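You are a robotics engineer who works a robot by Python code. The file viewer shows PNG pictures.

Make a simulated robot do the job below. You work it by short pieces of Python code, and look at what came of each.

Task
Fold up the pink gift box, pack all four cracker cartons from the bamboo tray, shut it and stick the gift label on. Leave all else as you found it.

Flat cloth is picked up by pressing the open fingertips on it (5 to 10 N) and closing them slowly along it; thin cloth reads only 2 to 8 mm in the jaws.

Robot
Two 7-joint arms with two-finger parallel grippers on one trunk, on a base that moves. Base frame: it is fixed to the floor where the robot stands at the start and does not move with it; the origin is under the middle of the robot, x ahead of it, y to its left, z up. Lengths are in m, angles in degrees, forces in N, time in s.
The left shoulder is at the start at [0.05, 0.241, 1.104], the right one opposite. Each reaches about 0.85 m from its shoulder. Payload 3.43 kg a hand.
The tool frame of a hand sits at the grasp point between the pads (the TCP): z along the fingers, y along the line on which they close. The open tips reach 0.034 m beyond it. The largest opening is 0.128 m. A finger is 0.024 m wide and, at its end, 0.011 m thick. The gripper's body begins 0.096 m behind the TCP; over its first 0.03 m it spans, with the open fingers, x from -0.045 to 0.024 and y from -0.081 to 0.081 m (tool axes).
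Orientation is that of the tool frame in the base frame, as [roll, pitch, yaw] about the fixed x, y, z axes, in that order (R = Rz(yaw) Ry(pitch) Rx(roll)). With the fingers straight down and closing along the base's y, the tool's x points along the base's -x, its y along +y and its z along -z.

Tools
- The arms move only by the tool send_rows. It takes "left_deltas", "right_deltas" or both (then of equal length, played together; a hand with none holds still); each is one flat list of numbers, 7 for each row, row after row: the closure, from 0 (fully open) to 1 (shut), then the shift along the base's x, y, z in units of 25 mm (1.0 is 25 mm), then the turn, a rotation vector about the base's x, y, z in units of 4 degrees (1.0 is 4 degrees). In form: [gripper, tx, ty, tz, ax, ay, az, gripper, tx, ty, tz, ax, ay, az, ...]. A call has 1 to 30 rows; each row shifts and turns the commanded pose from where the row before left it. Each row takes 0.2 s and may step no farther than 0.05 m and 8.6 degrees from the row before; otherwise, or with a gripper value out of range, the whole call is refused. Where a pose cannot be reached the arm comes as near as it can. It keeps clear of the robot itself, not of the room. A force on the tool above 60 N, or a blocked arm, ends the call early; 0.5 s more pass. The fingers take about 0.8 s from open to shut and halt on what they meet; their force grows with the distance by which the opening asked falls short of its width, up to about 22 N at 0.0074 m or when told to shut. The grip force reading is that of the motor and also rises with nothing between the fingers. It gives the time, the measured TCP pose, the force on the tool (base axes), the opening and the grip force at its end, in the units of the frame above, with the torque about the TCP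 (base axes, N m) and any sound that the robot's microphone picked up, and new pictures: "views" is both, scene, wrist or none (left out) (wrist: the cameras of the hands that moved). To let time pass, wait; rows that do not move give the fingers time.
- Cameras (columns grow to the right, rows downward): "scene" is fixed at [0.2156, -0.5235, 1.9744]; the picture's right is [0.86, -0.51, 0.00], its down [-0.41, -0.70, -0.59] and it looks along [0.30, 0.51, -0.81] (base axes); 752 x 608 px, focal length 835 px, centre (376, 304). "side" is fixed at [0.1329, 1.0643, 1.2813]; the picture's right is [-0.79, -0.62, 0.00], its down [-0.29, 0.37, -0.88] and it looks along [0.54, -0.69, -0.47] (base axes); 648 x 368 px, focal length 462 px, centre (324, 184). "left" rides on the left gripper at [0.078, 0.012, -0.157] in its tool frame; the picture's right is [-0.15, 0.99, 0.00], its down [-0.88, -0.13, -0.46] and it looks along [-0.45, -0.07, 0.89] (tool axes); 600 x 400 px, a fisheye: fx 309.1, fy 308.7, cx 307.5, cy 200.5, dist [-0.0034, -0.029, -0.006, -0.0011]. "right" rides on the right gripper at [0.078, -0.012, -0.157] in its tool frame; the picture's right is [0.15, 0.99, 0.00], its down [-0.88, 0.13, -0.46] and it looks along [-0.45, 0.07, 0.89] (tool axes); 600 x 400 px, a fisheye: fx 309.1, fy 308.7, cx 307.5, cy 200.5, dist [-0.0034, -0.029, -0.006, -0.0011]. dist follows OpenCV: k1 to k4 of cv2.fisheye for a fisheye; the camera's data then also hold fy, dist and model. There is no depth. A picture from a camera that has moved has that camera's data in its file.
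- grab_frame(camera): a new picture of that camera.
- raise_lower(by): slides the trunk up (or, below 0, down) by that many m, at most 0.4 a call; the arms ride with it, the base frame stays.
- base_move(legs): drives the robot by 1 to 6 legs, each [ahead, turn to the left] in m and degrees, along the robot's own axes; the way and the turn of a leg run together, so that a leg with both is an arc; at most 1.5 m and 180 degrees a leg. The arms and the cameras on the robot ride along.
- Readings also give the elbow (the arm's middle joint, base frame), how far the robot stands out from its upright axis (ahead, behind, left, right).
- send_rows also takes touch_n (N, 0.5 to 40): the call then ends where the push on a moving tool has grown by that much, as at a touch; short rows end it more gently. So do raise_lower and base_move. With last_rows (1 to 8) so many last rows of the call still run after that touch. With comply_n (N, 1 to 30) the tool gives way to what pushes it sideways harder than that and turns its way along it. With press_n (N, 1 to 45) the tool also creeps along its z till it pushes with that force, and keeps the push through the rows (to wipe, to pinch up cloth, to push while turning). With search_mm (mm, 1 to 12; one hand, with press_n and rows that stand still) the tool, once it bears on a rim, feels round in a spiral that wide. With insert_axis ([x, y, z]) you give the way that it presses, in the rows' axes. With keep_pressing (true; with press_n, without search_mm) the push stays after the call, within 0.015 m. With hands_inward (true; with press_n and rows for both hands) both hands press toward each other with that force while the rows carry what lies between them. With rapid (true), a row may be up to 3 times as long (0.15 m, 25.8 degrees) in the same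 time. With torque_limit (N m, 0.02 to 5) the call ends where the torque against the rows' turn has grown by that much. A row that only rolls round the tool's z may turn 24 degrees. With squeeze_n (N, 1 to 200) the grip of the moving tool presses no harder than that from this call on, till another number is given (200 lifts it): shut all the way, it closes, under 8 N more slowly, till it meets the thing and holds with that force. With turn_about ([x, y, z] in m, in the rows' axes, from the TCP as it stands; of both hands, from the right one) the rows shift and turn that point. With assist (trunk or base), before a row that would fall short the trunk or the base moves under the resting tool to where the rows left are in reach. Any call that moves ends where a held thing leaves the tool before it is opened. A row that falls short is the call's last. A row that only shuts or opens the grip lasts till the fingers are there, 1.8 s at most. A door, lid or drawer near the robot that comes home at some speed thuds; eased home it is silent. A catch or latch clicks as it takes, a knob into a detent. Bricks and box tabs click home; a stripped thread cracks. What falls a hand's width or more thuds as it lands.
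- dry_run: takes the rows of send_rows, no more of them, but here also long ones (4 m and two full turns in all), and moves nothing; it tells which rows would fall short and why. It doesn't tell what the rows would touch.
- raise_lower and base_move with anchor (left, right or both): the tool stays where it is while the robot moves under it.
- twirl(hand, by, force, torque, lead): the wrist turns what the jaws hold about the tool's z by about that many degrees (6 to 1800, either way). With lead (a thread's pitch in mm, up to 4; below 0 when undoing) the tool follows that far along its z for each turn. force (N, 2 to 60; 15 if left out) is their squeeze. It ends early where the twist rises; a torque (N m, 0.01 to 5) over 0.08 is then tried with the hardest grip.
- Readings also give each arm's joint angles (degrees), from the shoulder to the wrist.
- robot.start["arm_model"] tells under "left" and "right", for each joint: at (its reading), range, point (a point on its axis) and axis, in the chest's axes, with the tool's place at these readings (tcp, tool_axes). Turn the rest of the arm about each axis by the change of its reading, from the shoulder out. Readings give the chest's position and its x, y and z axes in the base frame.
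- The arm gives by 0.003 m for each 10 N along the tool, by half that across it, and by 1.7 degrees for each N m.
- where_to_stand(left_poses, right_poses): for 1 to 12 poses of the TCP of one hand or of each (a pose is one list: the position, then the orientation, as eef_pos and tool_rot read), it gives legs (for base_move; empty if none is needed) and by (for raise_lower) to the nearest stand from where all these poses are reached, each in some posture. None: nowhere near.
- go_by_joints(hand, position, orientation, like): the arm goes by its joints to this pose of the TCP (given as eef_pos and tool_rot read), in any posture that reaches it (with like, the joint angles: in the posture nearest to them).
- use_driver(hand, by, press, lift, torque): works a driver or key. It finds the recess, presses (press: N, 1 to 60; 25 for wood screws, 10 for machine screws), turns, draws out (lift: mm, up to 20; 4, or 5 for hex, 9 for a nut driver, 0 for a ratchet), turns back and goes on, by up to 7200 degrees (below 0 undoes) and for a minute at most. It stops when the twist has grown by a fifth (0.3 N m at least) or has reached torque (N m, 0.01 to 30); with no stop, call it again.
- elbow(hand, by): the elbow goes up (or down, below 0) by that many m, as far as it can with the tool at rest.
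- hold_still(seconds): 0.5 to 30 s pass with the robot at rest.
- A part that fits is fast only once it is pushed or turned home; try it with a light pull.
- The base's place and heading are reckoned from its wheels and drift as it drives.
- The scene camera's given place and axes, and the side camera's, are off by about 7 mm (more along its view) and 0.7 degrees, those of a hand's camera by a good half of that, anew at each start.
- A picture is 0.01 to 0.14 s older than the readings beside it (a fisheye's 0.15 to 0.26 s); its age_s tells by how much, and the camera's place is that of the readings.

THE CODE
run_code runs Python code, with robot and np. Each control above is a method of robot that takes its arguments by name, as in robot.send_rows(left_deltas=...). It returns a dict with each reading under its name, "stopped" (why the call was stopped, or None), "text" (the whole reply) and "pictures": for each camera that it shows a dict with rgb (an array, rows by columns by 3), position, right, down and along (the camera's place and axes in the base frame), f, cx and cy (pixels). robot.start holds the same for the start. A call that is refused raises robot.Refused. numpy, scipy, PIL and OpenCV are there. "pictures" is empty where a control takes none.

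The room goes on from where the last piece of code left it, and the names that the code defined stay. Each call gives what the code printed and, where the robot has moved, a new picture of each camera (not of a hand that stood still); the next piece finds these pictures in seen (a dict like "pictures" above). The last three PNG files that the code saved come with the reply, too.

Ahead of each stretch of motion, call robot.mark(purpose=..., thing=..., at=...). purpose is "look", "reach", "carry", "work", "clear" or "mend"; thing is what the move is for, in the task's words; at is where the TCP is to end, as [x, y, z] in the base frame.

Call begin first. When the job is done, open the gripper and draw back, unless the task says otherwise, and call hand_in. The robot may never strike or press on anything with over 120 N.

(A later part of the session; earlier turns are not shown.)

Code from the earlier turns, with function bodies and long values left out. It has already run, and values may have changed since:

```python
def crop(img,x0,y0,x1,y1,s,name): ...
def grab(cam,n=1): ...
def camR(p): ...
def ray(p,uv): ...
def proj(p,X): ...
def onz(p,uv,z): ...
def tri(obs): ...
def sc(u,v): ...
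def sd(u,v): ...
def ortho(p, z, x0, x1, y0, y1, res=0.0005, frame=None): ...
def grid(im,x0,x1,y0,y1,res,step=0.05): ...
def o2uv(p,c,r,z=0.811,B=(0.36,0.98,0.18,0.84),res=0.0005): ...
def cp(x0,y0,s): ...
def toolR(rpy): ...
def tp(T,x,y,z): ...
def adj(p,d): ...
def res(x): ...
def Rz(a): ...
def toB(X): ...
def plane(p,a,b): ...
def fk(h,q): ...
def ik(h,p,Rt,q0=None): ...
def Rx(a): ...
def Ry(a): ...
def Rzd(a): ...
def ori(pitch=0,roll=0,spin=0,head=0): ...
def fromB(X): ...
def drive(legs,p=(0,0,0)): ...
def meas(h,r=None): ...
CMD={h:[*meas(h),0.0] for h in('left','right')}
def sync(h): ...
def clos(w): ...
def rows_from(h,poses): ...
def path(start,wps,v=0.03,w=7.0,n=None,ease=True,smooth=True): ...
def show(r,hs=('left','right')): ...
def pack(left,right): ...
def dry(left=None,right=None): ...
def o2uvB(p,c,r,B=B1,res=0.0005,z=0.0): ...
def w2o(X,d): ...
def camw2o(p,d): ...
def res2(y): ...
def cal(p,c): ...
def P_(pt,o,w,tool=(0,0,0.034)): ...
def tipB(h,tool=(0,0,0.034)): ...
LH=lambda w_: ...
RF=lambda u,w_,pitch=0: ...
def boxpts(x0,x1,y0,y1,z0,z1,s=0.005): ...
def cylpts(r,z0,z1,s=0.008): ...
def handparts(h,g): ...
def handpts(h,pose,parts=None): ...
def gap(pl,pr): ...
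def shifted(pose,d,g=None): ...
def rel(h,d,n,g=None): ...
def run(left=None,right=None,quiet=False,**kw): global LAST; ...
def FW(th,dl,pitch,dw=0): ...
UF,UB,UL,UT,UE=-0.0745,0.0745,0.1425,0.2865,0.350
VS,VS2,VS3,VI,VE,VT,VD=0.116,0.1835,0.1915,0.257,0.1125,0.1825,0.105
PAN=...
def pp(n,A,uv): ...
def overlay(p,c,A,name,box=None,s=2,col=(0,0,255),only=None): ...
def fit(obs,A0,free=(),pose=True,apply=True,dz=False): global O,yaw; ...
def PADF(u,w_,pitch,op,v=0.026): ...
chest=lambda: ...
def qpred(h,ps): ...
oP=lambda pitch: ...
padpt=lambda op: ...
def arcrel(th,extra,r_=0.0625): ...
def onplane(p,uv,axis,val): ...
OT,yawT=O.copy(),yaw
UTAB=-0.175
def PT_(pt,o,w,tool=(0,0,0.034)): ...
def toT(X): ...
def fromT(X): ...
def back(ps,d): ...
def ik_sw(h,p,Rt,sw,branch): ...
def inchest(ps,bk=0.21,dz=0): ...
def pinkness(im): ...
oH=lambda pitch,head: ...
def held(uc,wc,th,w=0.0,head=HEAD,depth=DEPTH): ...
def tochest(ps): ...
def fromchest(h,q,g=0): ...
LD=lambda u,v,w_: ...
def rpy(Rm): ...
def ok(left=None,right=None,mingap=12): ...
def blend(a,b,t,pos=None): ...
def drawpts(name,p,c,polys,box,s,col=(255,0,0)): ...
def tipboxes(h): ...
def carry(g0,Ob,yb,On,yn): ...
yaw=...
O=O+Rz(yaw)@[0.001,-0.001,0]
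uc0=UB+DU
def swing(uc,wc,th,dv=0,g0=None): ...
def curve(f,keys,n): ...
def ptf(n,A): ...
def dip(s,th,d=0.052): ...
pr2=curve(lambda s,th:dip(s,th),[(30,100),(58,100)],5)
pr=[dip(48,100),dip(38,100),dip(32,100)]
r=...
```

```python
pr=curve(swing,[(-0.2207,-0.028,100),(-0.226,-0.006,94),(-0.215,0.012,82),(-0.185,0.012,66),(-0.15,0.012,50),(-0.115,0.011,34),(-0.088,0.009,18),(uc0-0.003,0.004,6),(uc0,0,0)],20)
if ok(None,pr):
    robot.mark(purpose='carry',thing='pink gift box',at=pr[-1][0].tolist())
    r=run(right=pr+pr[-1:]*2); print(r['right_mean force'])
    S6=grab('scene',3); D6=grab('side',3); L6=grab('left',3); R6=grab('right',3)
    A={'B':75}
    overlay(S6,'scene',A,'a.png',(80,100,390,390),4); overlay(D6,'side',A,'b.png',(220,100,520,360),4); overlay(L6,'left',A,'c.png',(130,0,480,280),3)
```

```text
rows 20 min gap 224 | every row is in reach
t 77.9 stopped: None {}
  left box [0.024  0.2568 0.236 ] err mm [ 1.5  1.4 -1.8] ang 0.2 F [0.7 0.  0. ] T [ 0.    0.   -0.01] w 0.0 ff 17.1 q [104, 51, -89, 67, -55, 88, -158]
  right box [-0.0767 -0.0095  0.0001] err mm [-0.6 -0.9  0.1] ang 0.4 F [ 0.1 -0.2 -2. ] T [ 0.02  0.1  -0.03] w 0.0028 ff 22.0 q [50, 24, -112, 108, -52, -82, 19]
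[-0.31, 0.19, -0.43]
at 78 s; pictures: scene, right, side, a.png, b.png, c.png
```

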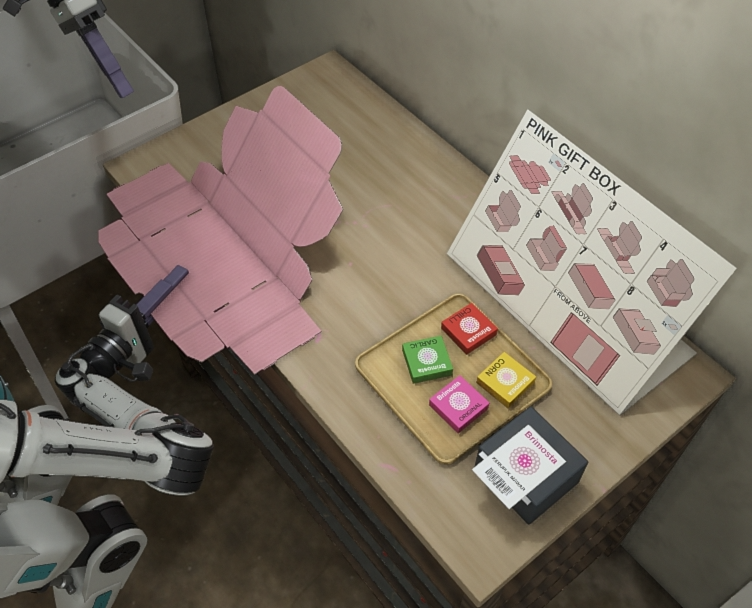

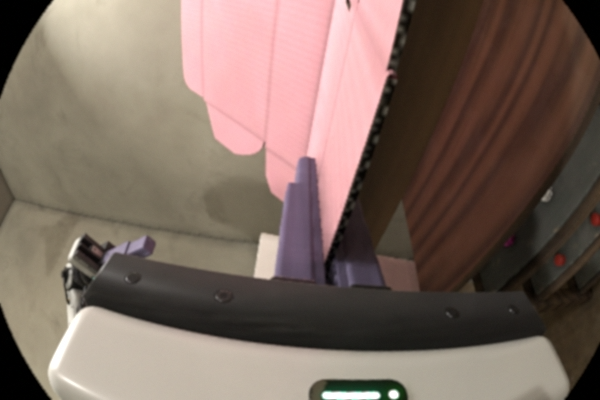

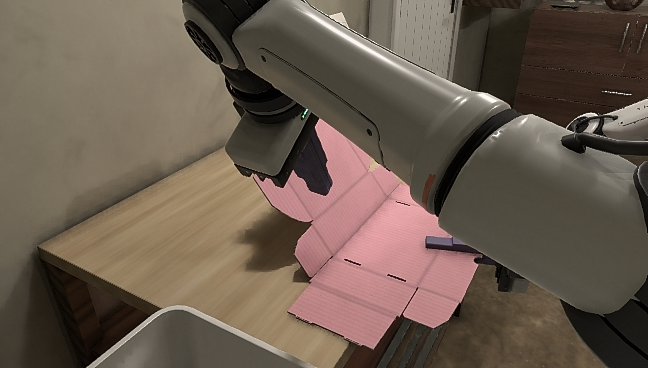

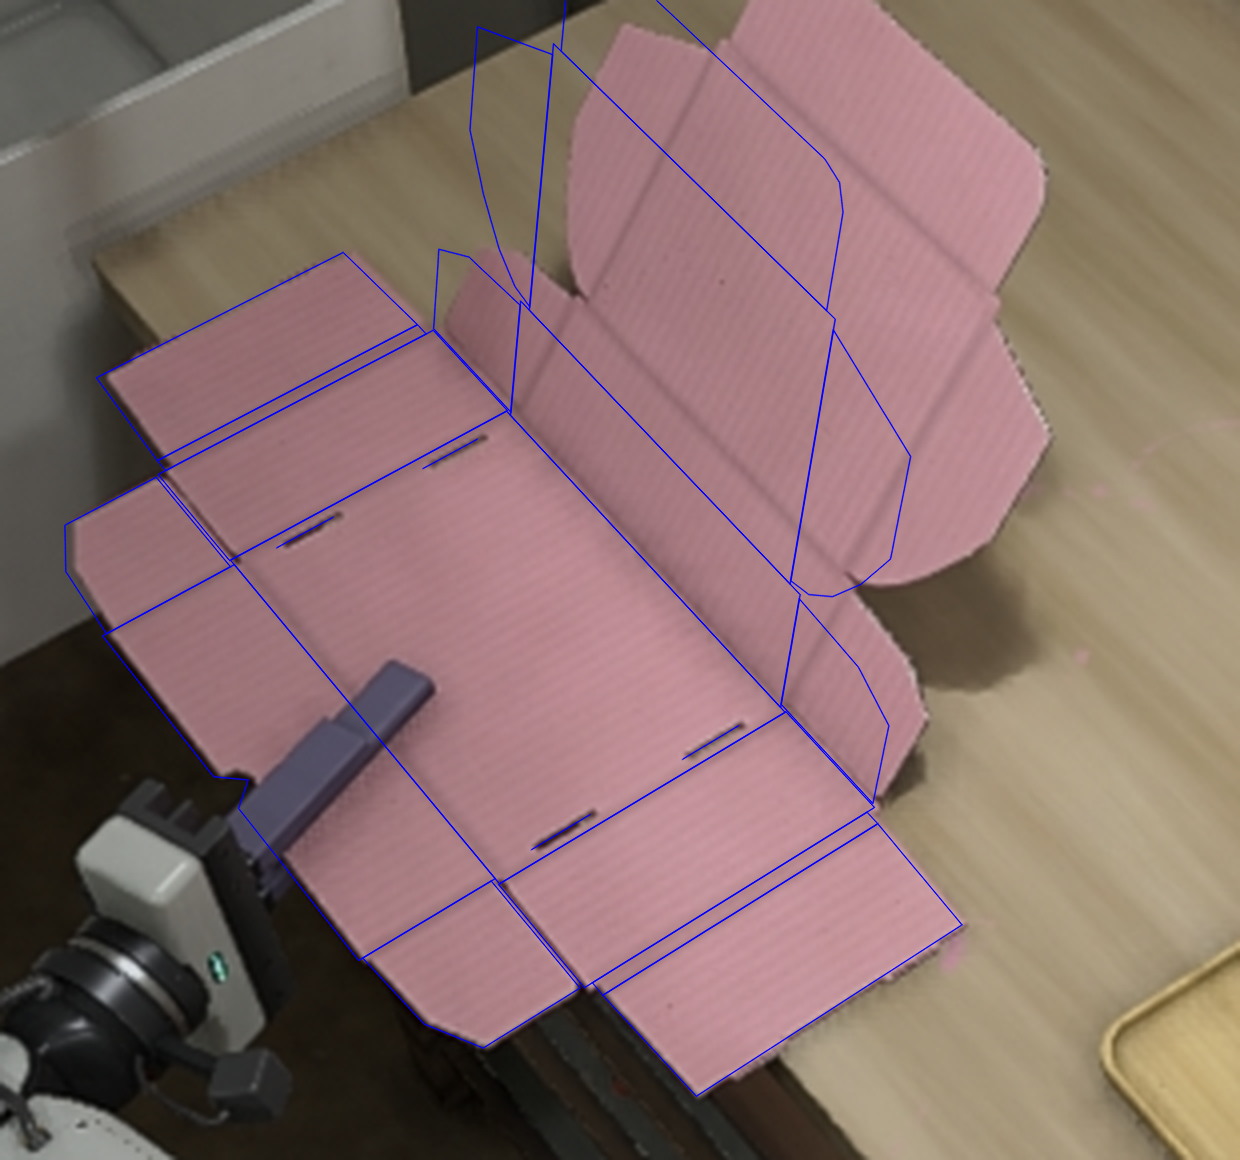

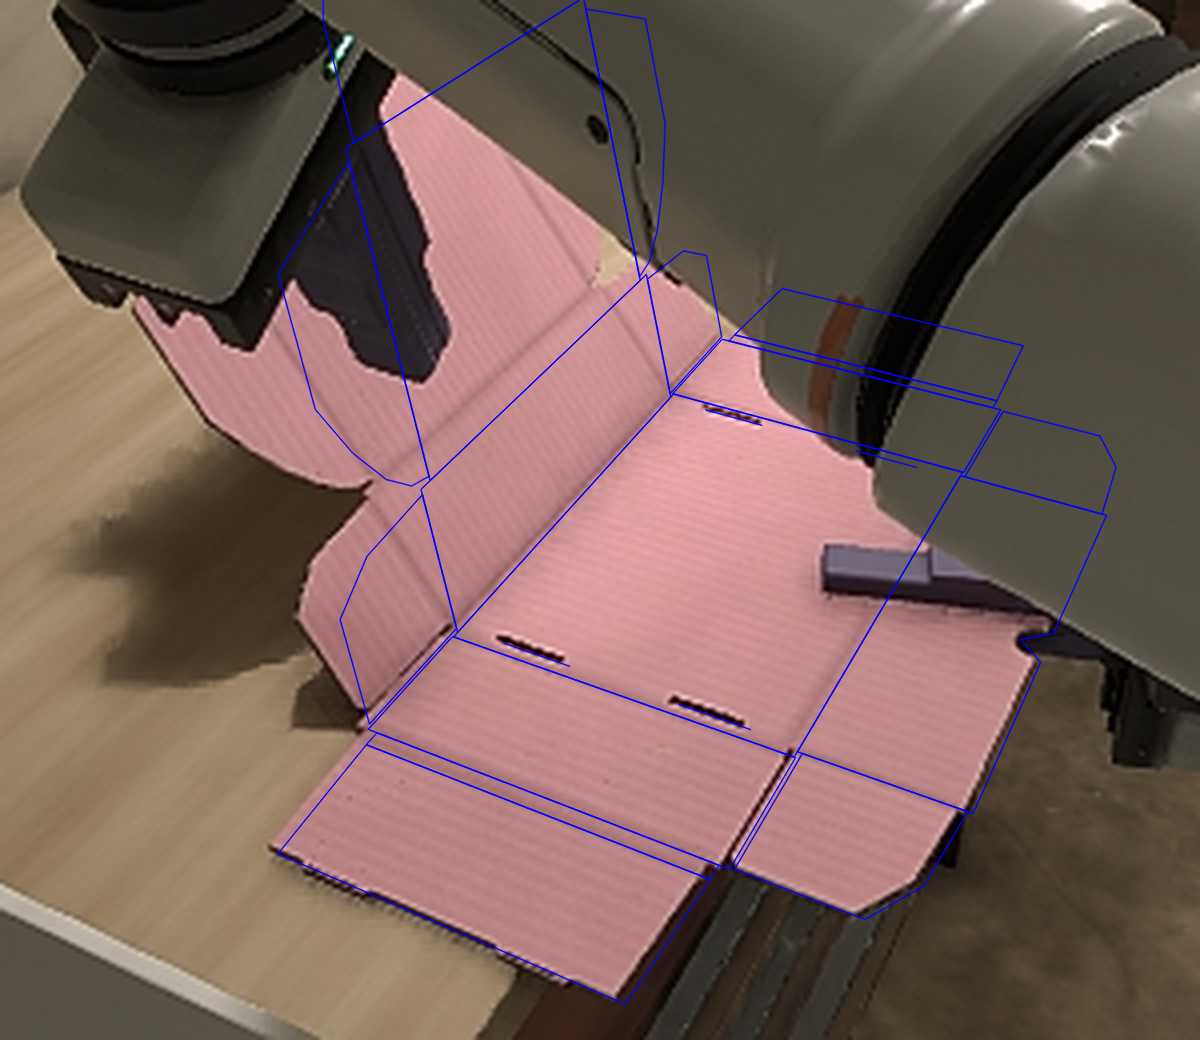

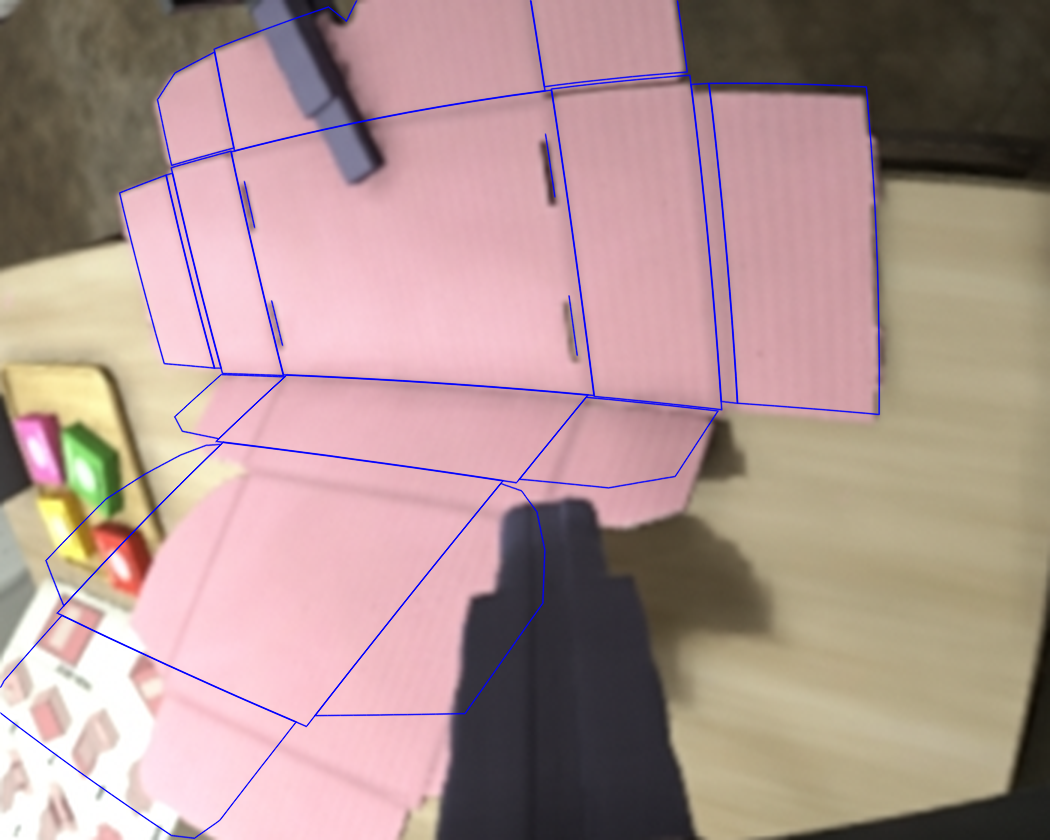

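```python
s_=cp(80,100,4); d_=cp(220,100,4); l_=cp(130,0,3)
A=fit([(S6,'scene','base',(-0.0543,-.1093),s_(533,848)),(S6,'scene','base',(0.0543,-.1093),s_(745,724)),(S6,'scene','base',(0.0543,.1093),s_(487,437)),(S6,'scene','base',(-0.0543,.1093),s_(283,545)),
(S6,'scene','B',(UL+.002,-VD),s_(850,574)),(S6,'scene','B',(UL+.002,VD),s_(583,296)),(S6,'scene','dR',(.259,-.1637),s_(1052,436)),(S6,'scene','dL',(.259,.1637),s_(625,25)),(S6,'scene','lid',(UT,-.102),s_(998,296)),(S6,'scene','eBR',(.124,-VT),s_(929,716)),
(D6,'side','base',(0.0543,.1093),d_(498,638)),(D6,'side','base',(-0.0543,.1093),d_(745,724)),(D6,'side','eBL',(.124,VT),d_(298,612)),(D6,'side','B',(UL+.002,VD),d_(372,482)),
(L6,'left','base',(-0.0543,.1093),l_(544,141)),(L6,'left','base',(0.0543,.1093),l_(576,361)),(L6,'left','eBL',(.124,VT),l_(685,511))],{'B':50},free=('B','lid'))
print(toT(O),np.degrees(yaw-yawT))
```

```text
shift mm [ 2.8 -1.2  0. ] turn -0.25 {'B': 52.3, 'lid': -1.9} res [[0.9, 0.0], [-0.0, 0.1], [-0.5, 0.0], [0.1, 0.1], [-1.1, -0.8], [0.8, 1.0], [0.5, 0.1], [-0.1, -0.7], [-0.2, 0.5], [-0.1, 0.4], [0.0, 0.1], [-0.5, 0.2], [-0.3, 1.6], [0.2, -0.4], [0.1, -0.1], [-0.3, 0.1], [-0.4, 0.1]]
[-0.1427 -0.0372  0.    ] -0.24994707436962588
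at 78 s; pictures: none, as the robot has not moved
```

```python
OT_box=toT(O); DU,DV=OT_box[0],OT_box[1]; uf0=DU+UF; print(uf0)
c=tuple(CMD['right'])
tipu=toB(c[0]+c[1][:,2]*0.034)[0]; sl_=(tipu-(UF-0.025))/np.cos(np.radians(22)); print(tipu,sl_)
Gf=(c[0]-c[1][:,2]*sl_+Rz(yawT)@[0,-0.004,0],c[1],1.0)
def swingF(uc,wc,th):
    Rw=Rz(yawT)@Ry(th)@Rz(yawT).T
    return (fromT([uc,DV,wc+0.0007])+Rw@(Gf[0]-fromT([uf0,DV,0.0007])),Rw@Gf[1],1.0)
def dipF(s,th,d=0.05):
    a=np.radians(s); return (UTAB-d*np.cos(a)-0.003*np.sin(a),-0.003-d*np.sin(a)+0.003*np.cos(a),th)
p1=[shifted(c,(0,0,0),clos(0.012))]*2+path(shifted(c,(0,0,0),clos(0.012)),[(Gf[0],Gf[1],clos(0.012))],v=0.018)
p2=curve(swingF,[(uf0,0,0),(uf0,0.001,20),(uf0-.002,0.001,40),(uf0-.005,0.001,60),(UTAB-.05,0,78),dipF(12,90),dipF(32,97)],19)
print(toB(Gf[0]+Gf[1][:,2]*.034))
ok(None,p1+p2)
for o in qpred('right',p1[-1:]+p2[::3]): print(o)
```

```text
-0.2171626644103552
-0.046930015666263786 0.05669855452595079
[-0.1003 -0.0193  0.    ]
rows 26 min gap 261 | every row is in reach
([47, 27, -116, 115, -58, -88, 16], np.float64(0.0), np.float64(0.0))
([48, 28, -115, 118, -54, -88, 15], np.float64(0.0), np.float64(0.0))
([54, 31, -105, 132, -23, -86, 9], np.float64(0.0), np.float64(0.0))
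([63, 32, -91, 135, 14, -83, 4], np.float64(0.0), np.float64(0.0))
([68, 32, -78, 125, 49, -80, -5], np.float64(0.0), np.float64(0.0))
([69, 29, -71, 110, 71, -83, -15], np.float64(0.0), np.float64(0.0))
([69, 25, -69, 97, 81, -86, -22], np.float64(0.0), np.float64(0.0))
([69, 22, -69, 88, 85, -88, -27], np.float64(0.0), np.float64(0.0))
at 78 s; pictures: scene, side
```

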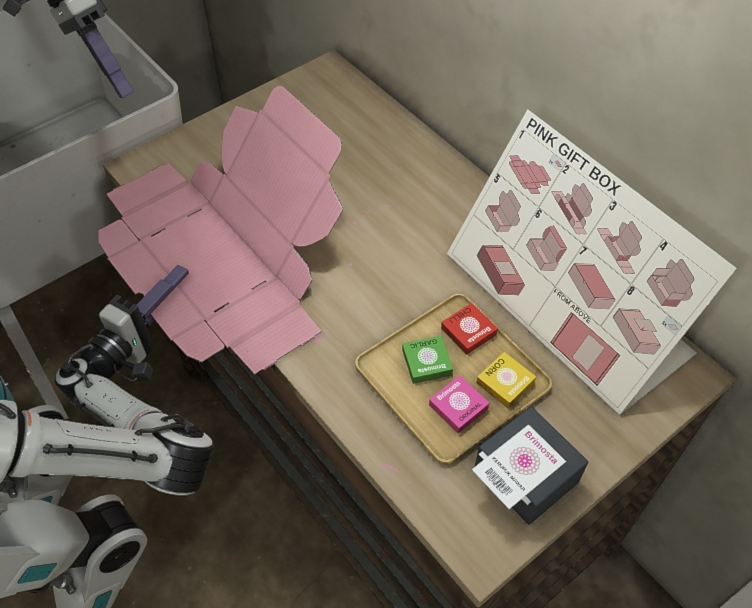

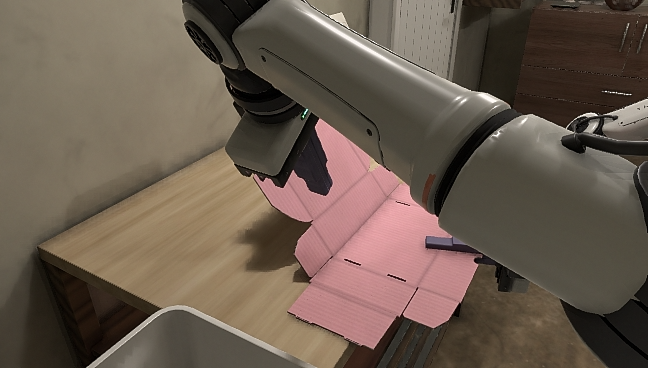

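```python
robot.mark(purpose='reach',thing='pink gift box, front wall',at=Gf[0].tolist())
r=run(right=p1); r=run(right=[Gf]); print(tipB('right'))
if 0.001<r['right_grip_width']<0.005:
    robot.mark(purpose='work',thing='pink gift box, front wall crease',at=p2[-1][0].tolist())
    r=run(right=p2+p2[-1:]*2); print(r['right_mean force'],toT(meas('right')[0]))
    S5=grab('scene',3); D5=grab('side',3); L5=grab('left',3)
    def Adip(s,F,B,d=0.05):
        uc,wc,_=dipF(s,0,d); a=np.radians(s)
        return {'pitch':-s,'du':(uc+0.149*np.cos(a)-(DU+UB))*1000,'dw':(wc+0.149*np.sin(a))*1000,'F':F,'B':B}
    A=Adip(31,127,68)
    overlay(S5,'scene',A,'a.png',(60,60,390,390),3); overlay(D5,'side',A,'b.png',(220,100,520,360),4); overlay(L5,'left',A,'c.png',(130,0,480,280),3)
```

```text
t 80.3 stopped: None {}
  left box [0.0199 0.2582 0.236 ] err mm [ 1.3  1.4 -1.8] ang 0.2 F [-0.2 -0.2 -0.5] T [ 0.02 -0.02 -0.01] w 0.0 ff 17.5 q [104, 51, -89, 68, -55, 88, -158]
  right box [-0.1327 -0.0312 -0.0011] err mm [-0.3 -0.5 -1.1] ang 0.3 F [ 0.2  0.2 -0.4] T [ 0.01  0.02 -0.01] w 0.012 ff 0.1 q [47, 27, -116, 115, -58, -88, 17]
t 81.0 stopped: None {}
  left box [0.0199 0.2582 0.2361] err mm [ 1.3  1.4 -1.7] ang 0.2 F [-1.   0.2 -0.4] T [-0.04  0.02 -0.01] w 0.0 ff 17.6 q [104, 51, -89, 68, -55, 88, -158]
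  right box [-0.1327 -0.0312 -0.0012] err mm [-0.3 -0.5 -1.2] ang 0.2 F [-0.6  0.5 -0.3] T [ 0.01 -0.02 -0.02] w 0.003 ff 22.2 q [47, 27, -116, 115, -58, -88, 17]
[-0.1007 -0.0197 -0.0012]
t 85.3 stopped: None {}
  left box [0.0195 0.2582 0.2364] err mm [ 1.   1.5 -1.4] ang 0.2 F [ 0.3 -0.3  0. ] T [ 0.02 -0.    0.01] w 0.0 ff 17.0 q [104, 51, -89, 67, -55, 88, -158]
  right box [-0.0705 -0.0297  0.0347] err mm [-0.7  0.7  3.2] ang 0.6 F [-1.   0.2  4.7] T [-0.04 -0.14 -0.04] w 0.003 ff 22.4 q [70, 23, -71, 89, 86, -86, -27]
[-0.79, -0.34, 4.99] [-0.2133 -0.0666  0.0347]
at 85 s; pictures: scene, right, side, a.png, b.png, c.png
```

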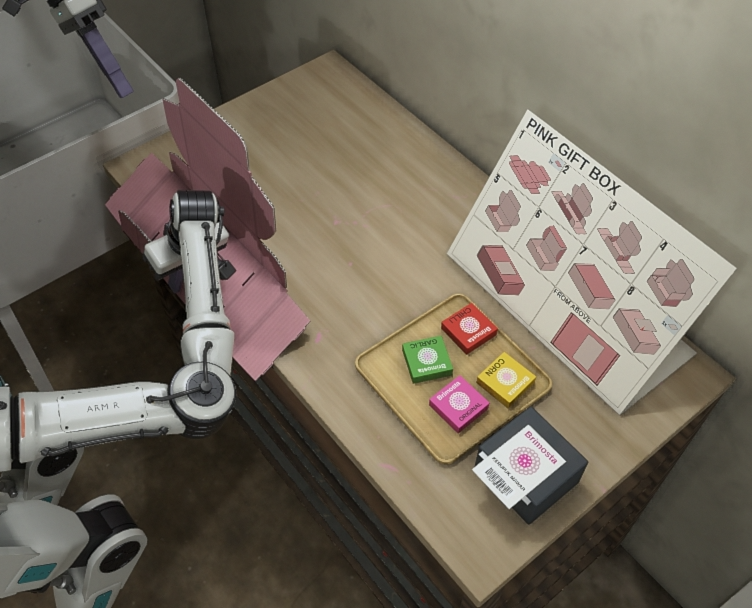

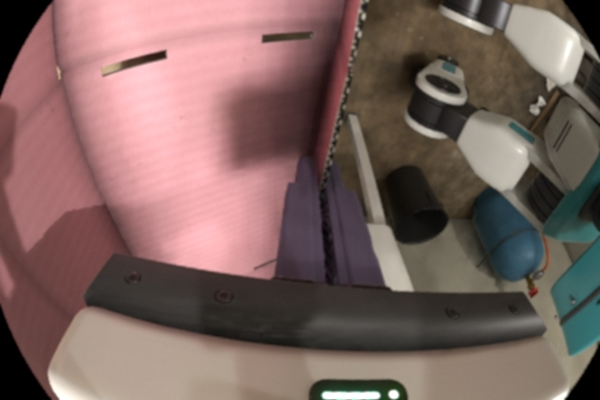

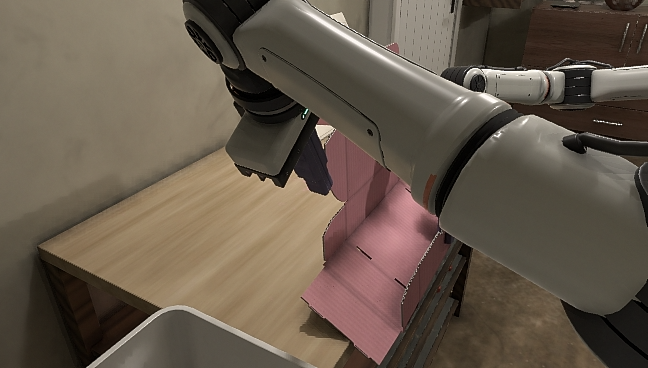

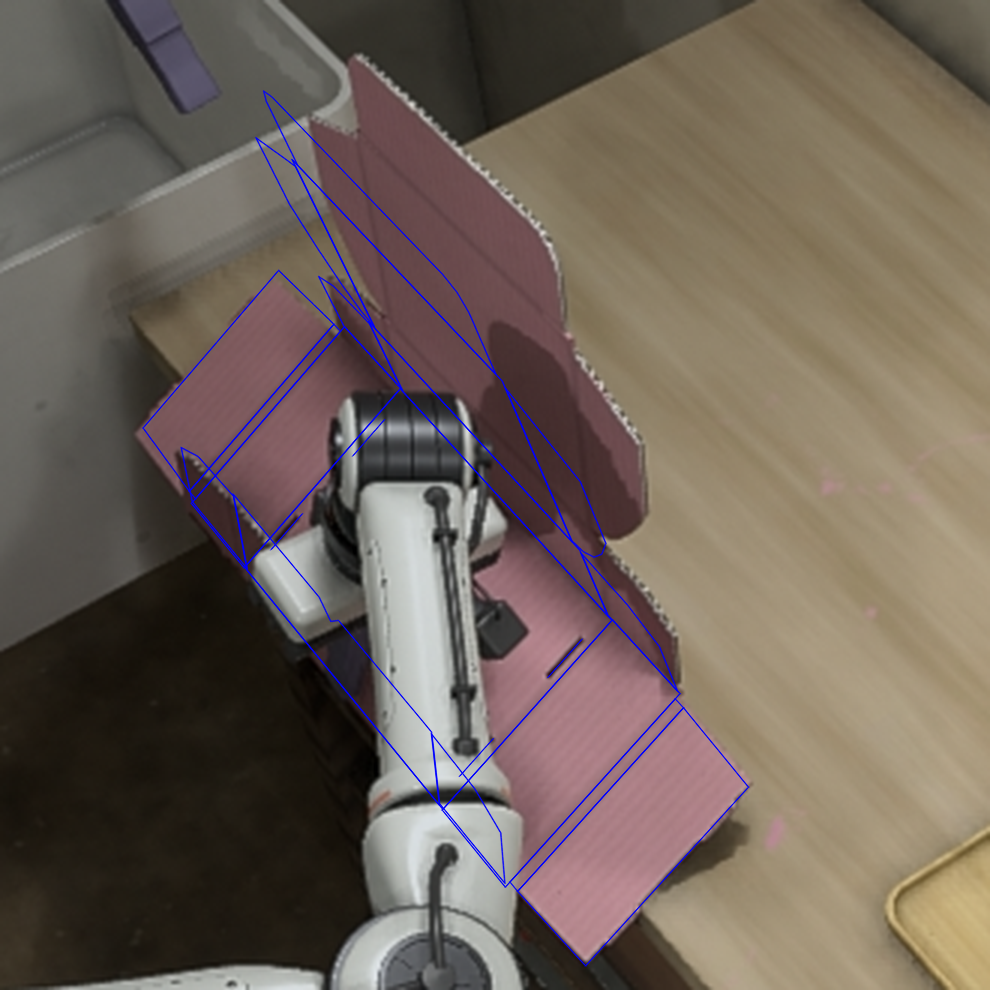

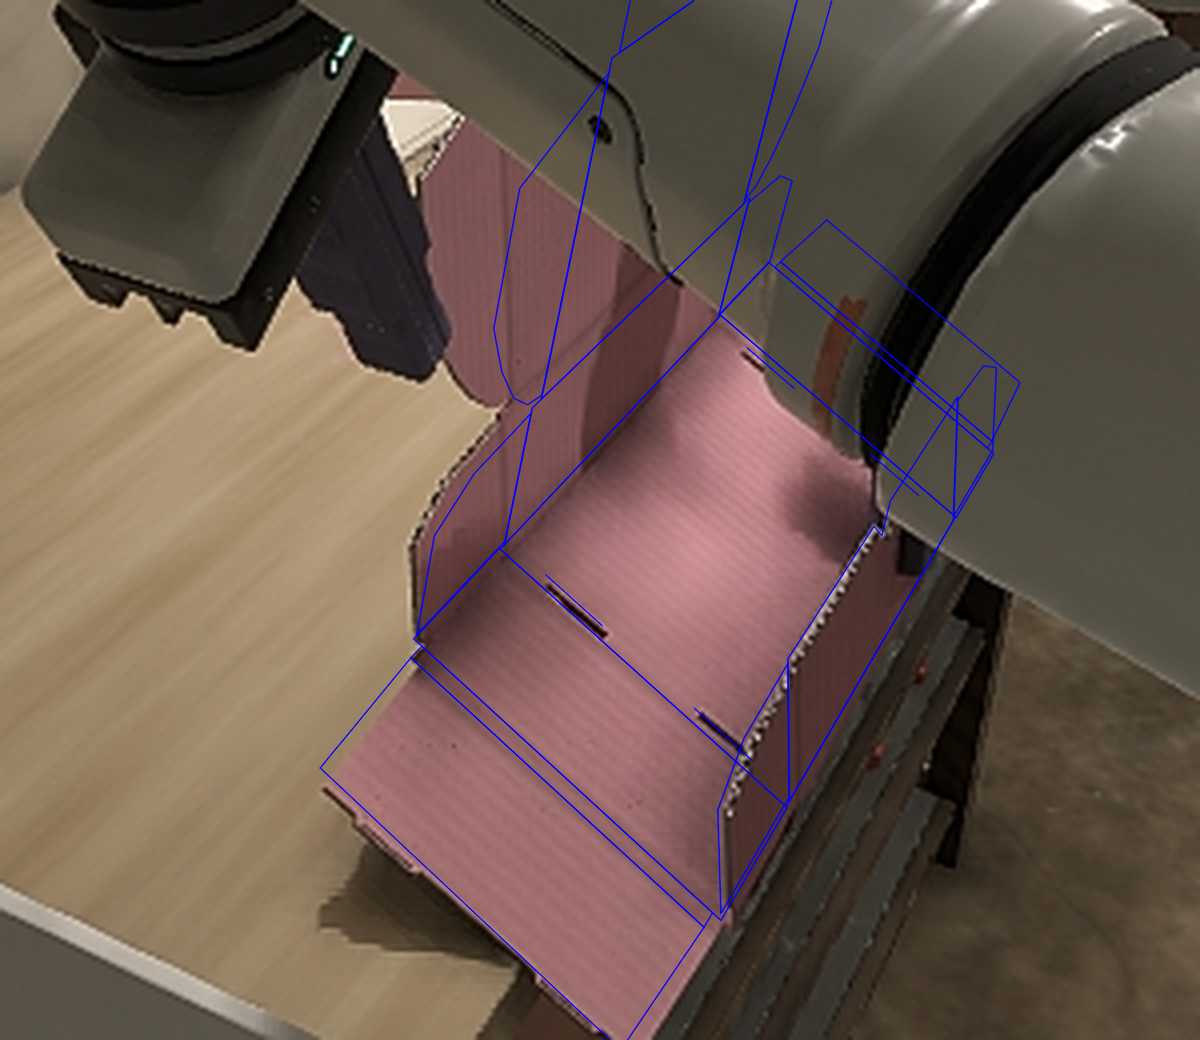

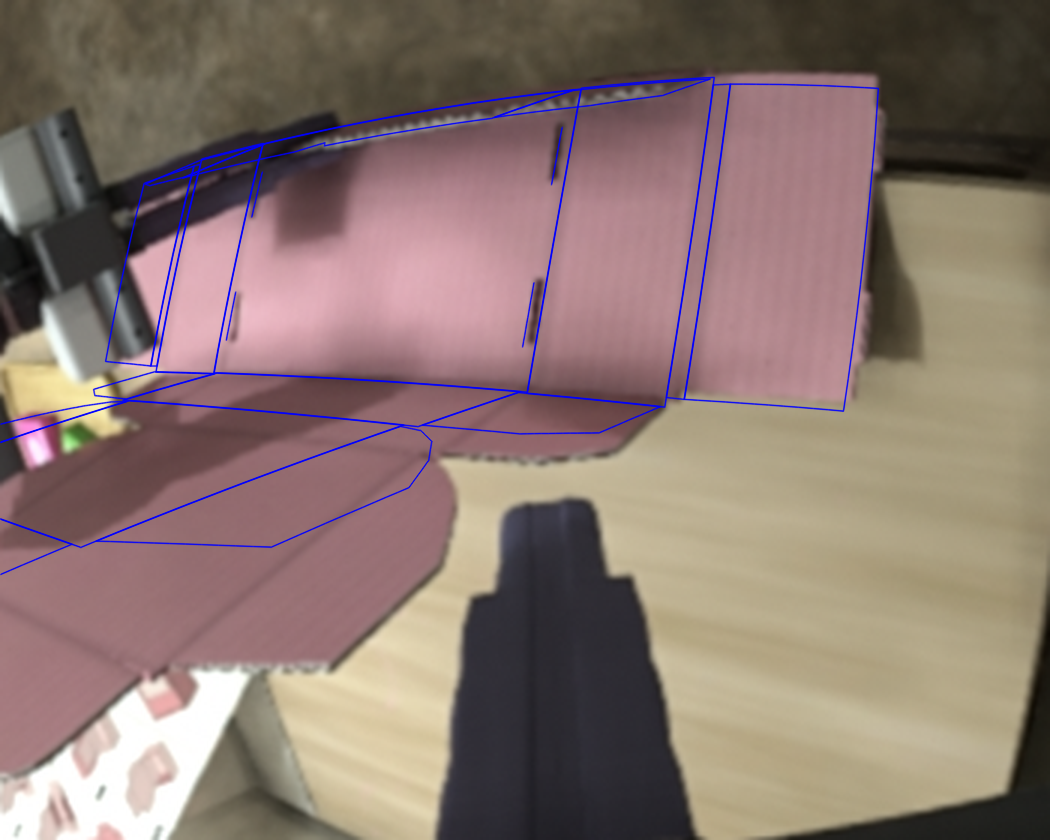

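```python
p3=[swingF(*dipF(34,100)),swingF(*dipF(36,102))]
robot.mark(purpose='work',thing='pink gift box, front wall crease',at=p3[-1][0].tolist())
r=run(right=p3+p3[-1:]*2); print(r['right_mean force'],toT(meas('right')[0]))
p4=curve(swingF,[dipF(36,102),dipF(18,92),(UTAB-.049,0.001,76),(uf0,0.0005,60)],9)
if ok(None,p4):
    robot.mark(purpose='carry',thing='pink gift box',at=p4[-1][0].tolist())
    r=run(right=p4+p4[-1:]*3); print(r['right_mean force'],toT(meas('right')[0]))
    S5=grab('scene',3); D5=grab('side',3); L5=grab('left',3)
    A={'F':60,'B':54}
    overlay(S5,'scene',A,'a.png',(60,60,390,390),3); overlay(D5,'side',A,'b.png',(220,100,520,360),4); overlay(L5,'left',A,'c.png',(130,0,480,280),3)
```

```text
t 86.2 stopped: None {}
  left box [0.0196 0.258  0.2365] err mm [ 1.   1.3 -1.3] ang 0.2 F [-0.3 -0.4  0.2] T [0.01 0.03 0.01] w 0.0 ff 17.0 q [104, 51, -89, 67, -55, 88, -158]
  right box [-0.0646 -0.0302  0.0299] err mm [-1.6  0.2  2.2] ang 0.5 F [-0.9  0.   4.8] T [-0.04 -0.04  0.  ] w 0.003 ff 22.1 q [70, 20, -70, 81, 90, -88, -30]
[-0.87, -0.82, 4.63] [-0.2074 -0.0672  0.0299]
rows 9 min gap 261 | every row is in reach
t 88.7 stopped: None {}
  left box [0.0199 0.2581 0.2362] err mm [ 1.3  1.3 -1.6] ang 0.2 F [0.1 0.6 0. ] T [ 0.01 -0.01 -0.01] w 0.0 ff 16.8 q [104, 51, -89, 68, -55, 88, -158]
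  right box [-0.1047 -0.0314  0.052 ] err mm [-0.8 -0.8  0.9] ang 0.4 F [ 0.1 -0.  -0.1] T [ 0.12 -0.02  0.01] w 0.003 ff 21.7 q [68, 33, -80, 127, 44, -79, -3]
[-0.15, 0.32, 0.47] [-0.2475 -0.0682  0.052 ]
at 89 s; pictures: scene, right, side, a.png, b.png, c.png
```

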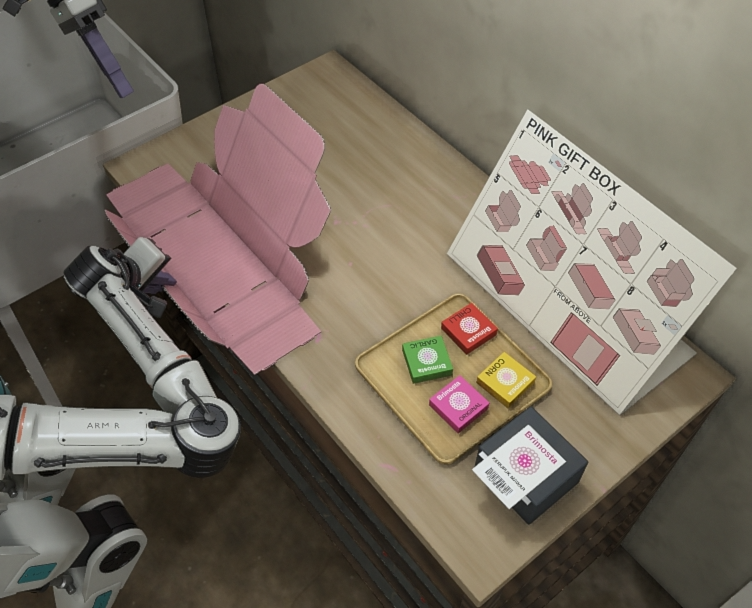

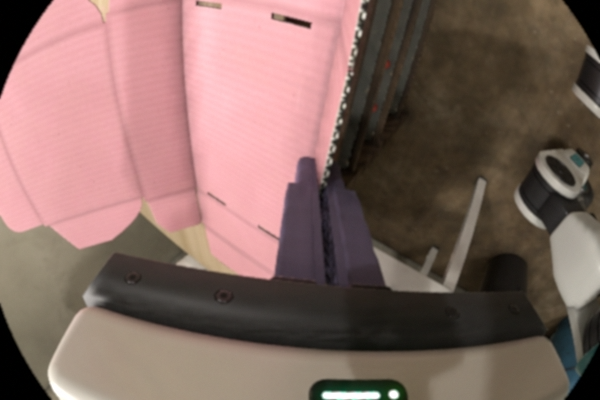

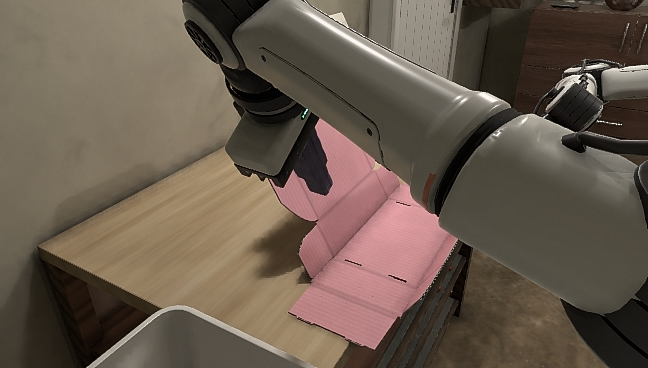

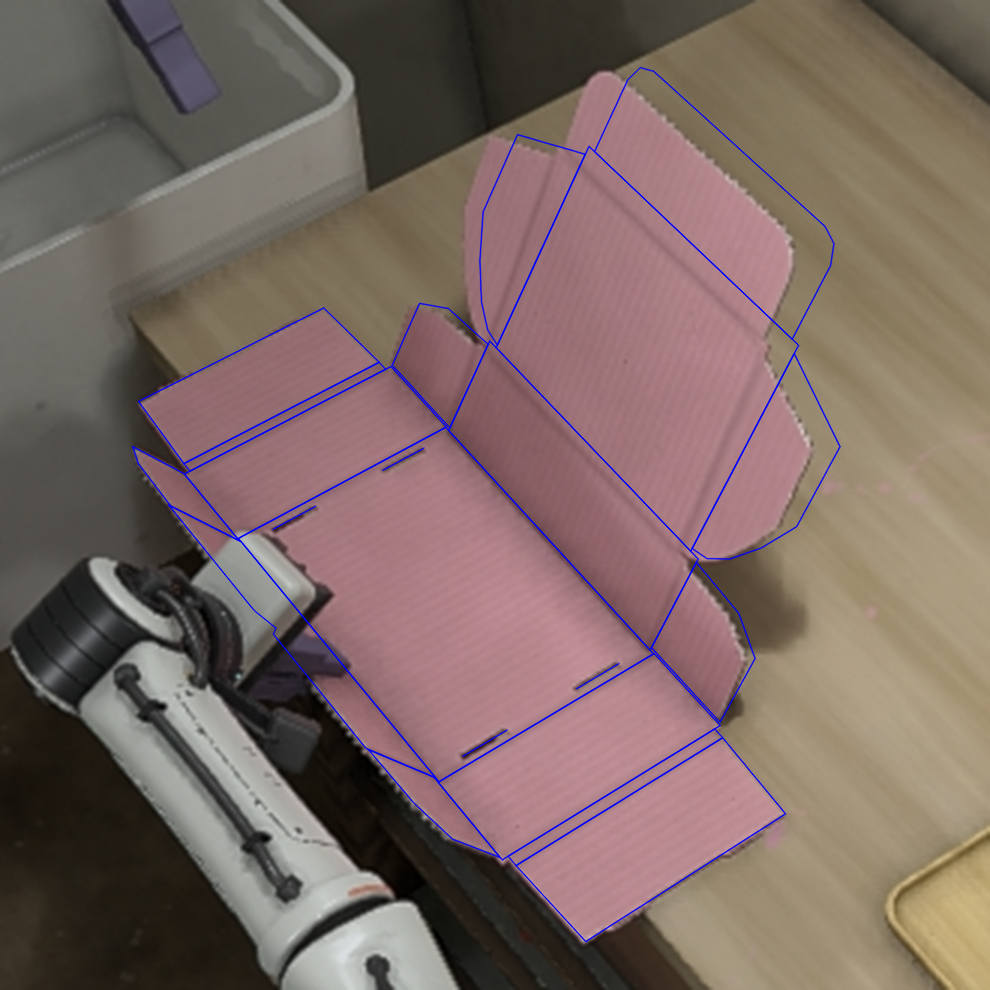

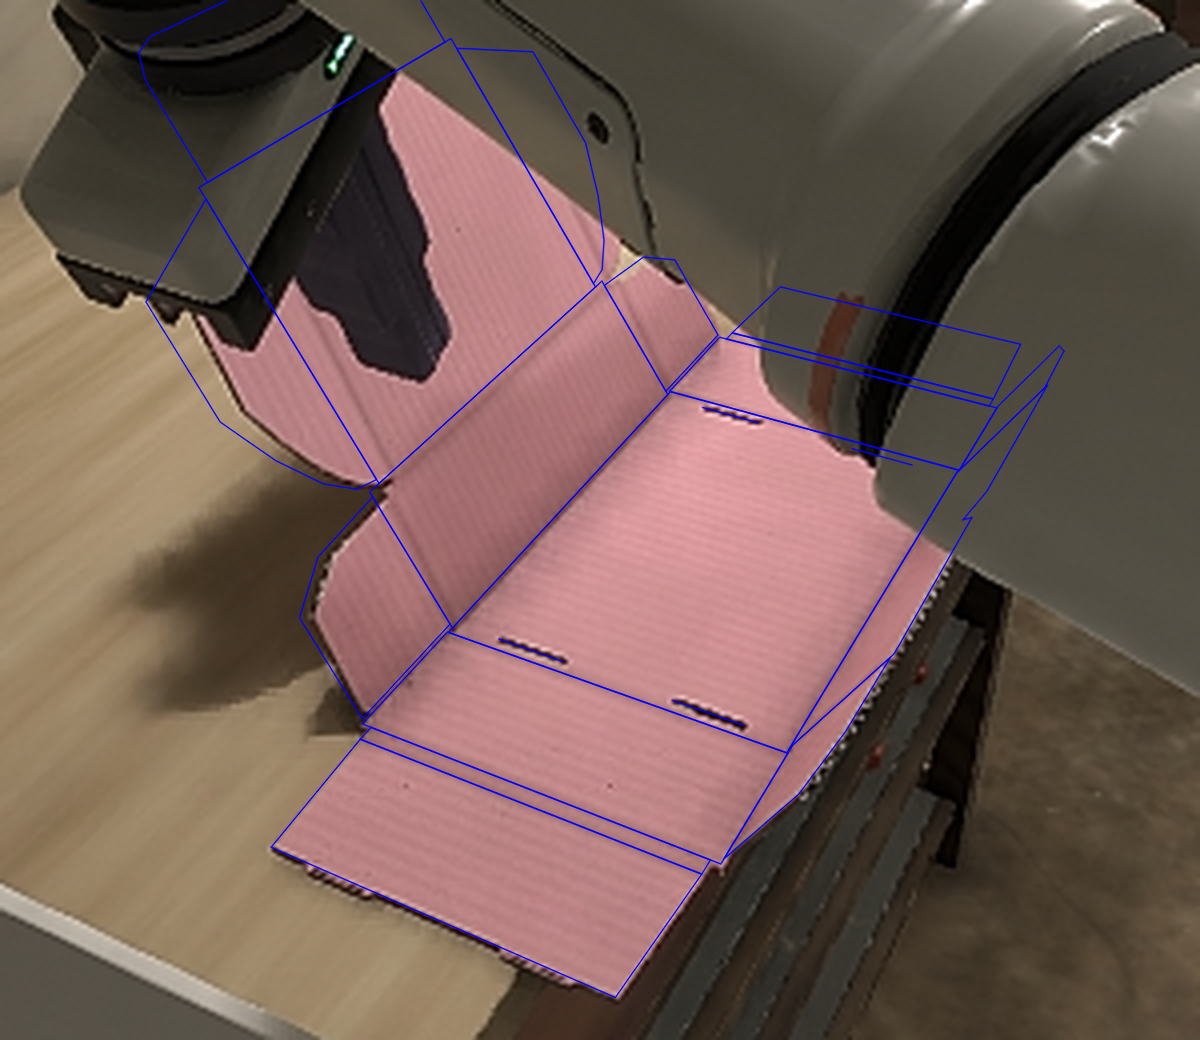

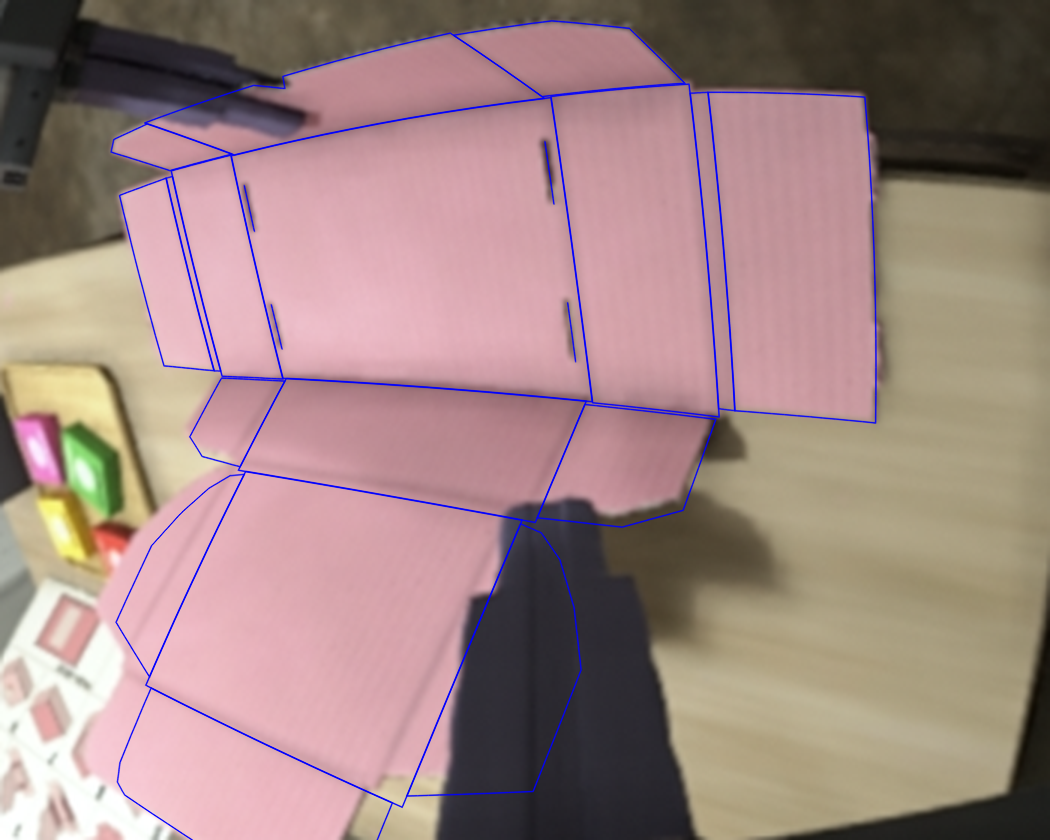

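```python
TH=0.0028
def inpoly(P2,poly):
    from matplotlib.path import Path
    return Path(poly).contains_points(P2)
def inpoly(P2,poly):
    poly=np.array(poly,float); x,y=P2[:,0],P2[:,1]; ins=np.zeros(len(P2),bool)
    for (x1,y1),(x2,y2) in zip(poly,np.roll(poly,-1,0)):
        if y1!=y2: ins^=((y1>y)!=(y2>y))&(x<(x2-x1)*(y-y1)/(y2-y1)+x1)
    return ins
_pc={}
def panpts(n,s=0.004):
    if n not in _pc:
        poly=np.array(PAN[n][3],float); lo,hi=poly.min(0),poly.max(0)
        g=np.stack(np.meshgrid(np.arange(lo[0],hi[0],s),np.arange(lo[1],hi[1],s)),-1).reshape(-1,2); g=g[inpoly(g,poly)]
        e=np.vstack([a+(b-a)*np.linspace(0,1,int(np.linalg.norm(b-a)/0.002)+2)[:,None] for a,b in zip(poly,np.roll(poly,-1,0))])
        q=np.vstack([g,e]); _pc[n]=np.vstack([np.c_[q,np.zeros(len(q))],np.c_[e,np.full(len(e),-TH)]])
    return _pc[n]
def handboxes(h,g):
    w=0.128*(1-g)/2; cy=0.012 if h=='left' else -0.012; B=[]
    for s,nm in((1,'f+'),(-1,'f-')):
        B+=[(nm,(-.012,.012),sorted((s*w,s*(w+.010))),(0,.034)),(nm+'r',(-.012,.012),sorted((s*w,s*(w+.016))),(-.1,0))]
    B+=[('body',(-.026,.026),(-.066,.066),(-.155,-.096)),('bump',(-.046,-.02),(-.03,.03),(-.155,-.096)),('wrist',(-.04,.04),(-.04,.04),(-.28,-.155)),('cam',(.062,.105),(cy-.017,cy+.017),(-.19,-.15))]
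    return B
def sdist(h,pose,XB,parts=None):
    """least signed distance from box-frame points to the hand; returns (d, part)"""
    X=(fromB(XB)-pose[0])@pose[1]; best=(9,None)
    for nm,*iv in handboxes(h,pose[2]):
        if parts and nm not in parts: continue
        iv=np.array(iv); q=np.abs(X-iv.mean(1))-(iv[:,1]-iv[:,0])/2
        d=(np.linalg.norm(np.maximum(q,0),axis=1)+np.minimum(q.max(1),0)).min()
        if d<best[0]: best=(d,nm)
    return best
def clear(h,pose,A,skip=(),lim=0.012,parts=None):
    out={}
    for n in PAN:
        if n in skip: continue
        d,nm=sdist(h,pose,pp(n,A,panpts(n)),parts)
        if d<lim: out[n]=(round(d*1000),nm)
    return out
def touch(h,mk,n,A,p0,dirn,d0=0.04):
    """slide the hand along -dirn from p0+d0*dirn until it touches panel n"""
    X=pp(n,A,panpts(n)); d=d0
    for i in range(60):
        s=sdist(h,mk(p0+dirn*d),X)[0]
        if s<0.0003: break
        d-=max(s*0.9,0.0002)
    return p0+dirn*d
def earpath(h,mk,n,wall,plan,A0,a=0.052,b=0.028):
    s=1 if n[-1]=='L' else -1; su=-1 if wall=='F' else 1; out=[]
    for psi,phi in plan:
        A=dict(A0); A[n]=psi; A[wall]=phi
        p0=pp(n,A,[(su*(UB+b),s*(VE+a),0)])[0]; nr=-ptf(n,A)[0][:,2]
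        p=touch(h,mk,n,A,p0,nr); out.append((p,A))
    return out
oSR=ori(8,45,90); mkR=lambda p:P_(p,oSR,0.0)
A0={'F':60,'B':60}
eF=earpath('right',mkR,'eFR','F',[(0,60),(15,72),(40,74),(65,72),(90,70),(110,68),(130,64)],A0)
A1=dict(A0,eFR=62,F=64)
eB=earpath('right',mkR,'eBR','B',[(0,60),(15,63),(40,64),(65,62),(90,60),(110,58),(130,55)],A1)
for p,A in eF+eB:
    ps=mkR(p); print(p.round(3),clear('right',ps,A),'low',toB(handpts('right',ps))[:,2].min().round(3))
```

```text
[-0.108 -0.164  0.013] {'eFR': (0, 'f-')} low 0.003
[-0.083 -0.166  0.027] {'eFR': (0, 'f-')} low 0.017
[-0.06  -0.161  0.033] {'eFR': (0, 'f-')} low 0.024
[-0.043 -0.144  0.04 ] {'eFR': (0, 'f-')} low 0.03
[-0.035 -0.122  0.044] {'eFR': (0, 'f+')} low 0.035
[-0.037 -0.104  0.046] {'eFR': (0, 'f+')} low 0.036
[-0.046 -0.086  0.045] {'eFR': (0, 'f+')} low 0.036
[ 0.122 -0.164  0.005] {'eBR': (0, 'f+r')} low -0.005
[ 0.096 -0.169  0.02 ] {'eBR': (0, 'f+')} low 0.011
[ 0.067 -0.162  0.035] {'eBR': (0, 'f+')} low 0.025
[ 0.051 -0.146  0.044] {'eBR': (0, 'f+')} low 0.035
[ 0.043 -0.121  0.05 ] {'eBR': (0, 'f+')} low 0.041
[ 0.046 -0.101  0.051] {'eBR': (0, 'f-')} low 0.041
[ 0.055 -0.084  0.048] {'eBR': (0, 'f-')} low 0.038
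at 89 s; pictures: none, as the robot has not moved
```

```python
def envclear(h,pose):
    X=toT(handpts(h,pose)); out={}
    def bd(lo,hi):
        lo,hi=np.array(lo),np.array(hi); q=np.abs(X-(lo+hi)/2)-(hi-lo)/2
        return (np.linalg.norm(np.maximum(q,0),axis=1)+np.minimum(q.max(1),0)).min()
    for nm,lo,hi in(('table',(UTAB,-.8,-.5),(.41,.295,-.003)),('tray',(-.085,-.63,-.01),(.175,-.365,.024)),('sink',(-.55,.31,-.3),(.04,.8,.065)),('disp',(-.05,-.765,0),(.08,-.64,.072))):
        d=bd(lo,hi)
        if d<0.02: out[nm]=round(d*1000)
    return out
oSB=ori(-3,48,90); mkB=lambda p:P_(p,oSB,0.0)
eB=earpath('right',mkB,'eBR','B',[(0,60),(15,63)],A1,a=0.055,b=0.038)+earpath('right',mkB,'eBR','B',[(40,64),(65,62),(90,60),(110,58),(130,55)],A1,b=0.03)
for p,A in eB:
    ps=mkB(p); print(p.round(3),clear('right',ps,A),envclear('right',ps))
A2=dict(A1,eBR=62)
def flappath(h,mk,side,plan,A0,u=-0.058,r=0.232):
    s=1 if side=='L' else -1; out=[]
    for sg,bend in plan:
        A=dict(A0); A['S'+side]=sg; A['T'+side]=A['I'+side]=bend
        p0=pp('I'+side,A,[(u,s*r,0)])[0]; nr=-ptf('I'+side,A)[0][:,2]
        out.append((touch(h,mk,'I'+side,A,p0,nr,0.06),A))
    return out
oSF=ori(12,48,90); mkF=lambda p:P_(p,oSF,0.0)
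fR=flappath('right',mkF,'R',[(0,0),(10,5),(25,6),(45,6),(65,6),(85,6),(98,6)],A2)
for p,A in fR:
    ps=mkF(p); print(p.round(3),clear('right',ps,A),envclear('right',ps))
```

```text
[ 0.113 -0.168  0.022] {'eBR': (0, 'f+')} {'table': 16}
[ 0.095 -0.17   0.032] {'eBR': (0, 'f+')} {}
[ 0.068 -0.162  0.037] {'eBR': (0, 'f+')} {}
[ 0.051 -0.144  0.046] {'eBR': (0, 'f+')} {}
[ 0.044 -0.12   0.052] {'eBR': (0, 'f-')} {}
[ 0.047 -0.102  0.053] {'eBR': (0, 'f-')} {}
[ 0.055 -0.085  0.05 ] {'eBR': (0, 'f-')} {}
[-0.058 -0.232 -0.042] {'IR': (0, 'f-r')} {'table': 16}
[-0.058 -0.237  0.003] {'IR': (0, 'f+')} {'table': 16}
[-0.058 -0.227  0.043] {'IR': (0, 'f+')} {}
[-0.058 -0.202  0.08 ] {'IR': (0, 'f+')} {}
[-0.058 -0.167  0.106] {'IR': (0, 'f+')} {}
[-0.058 -0.125  0.116] {'IR': (0, 'f+')} {}
[-0.058 -0.097  0.115] {'IR': (0, 'f+')} {}
at 89 s; pictures: none, as the robot has not moved
```

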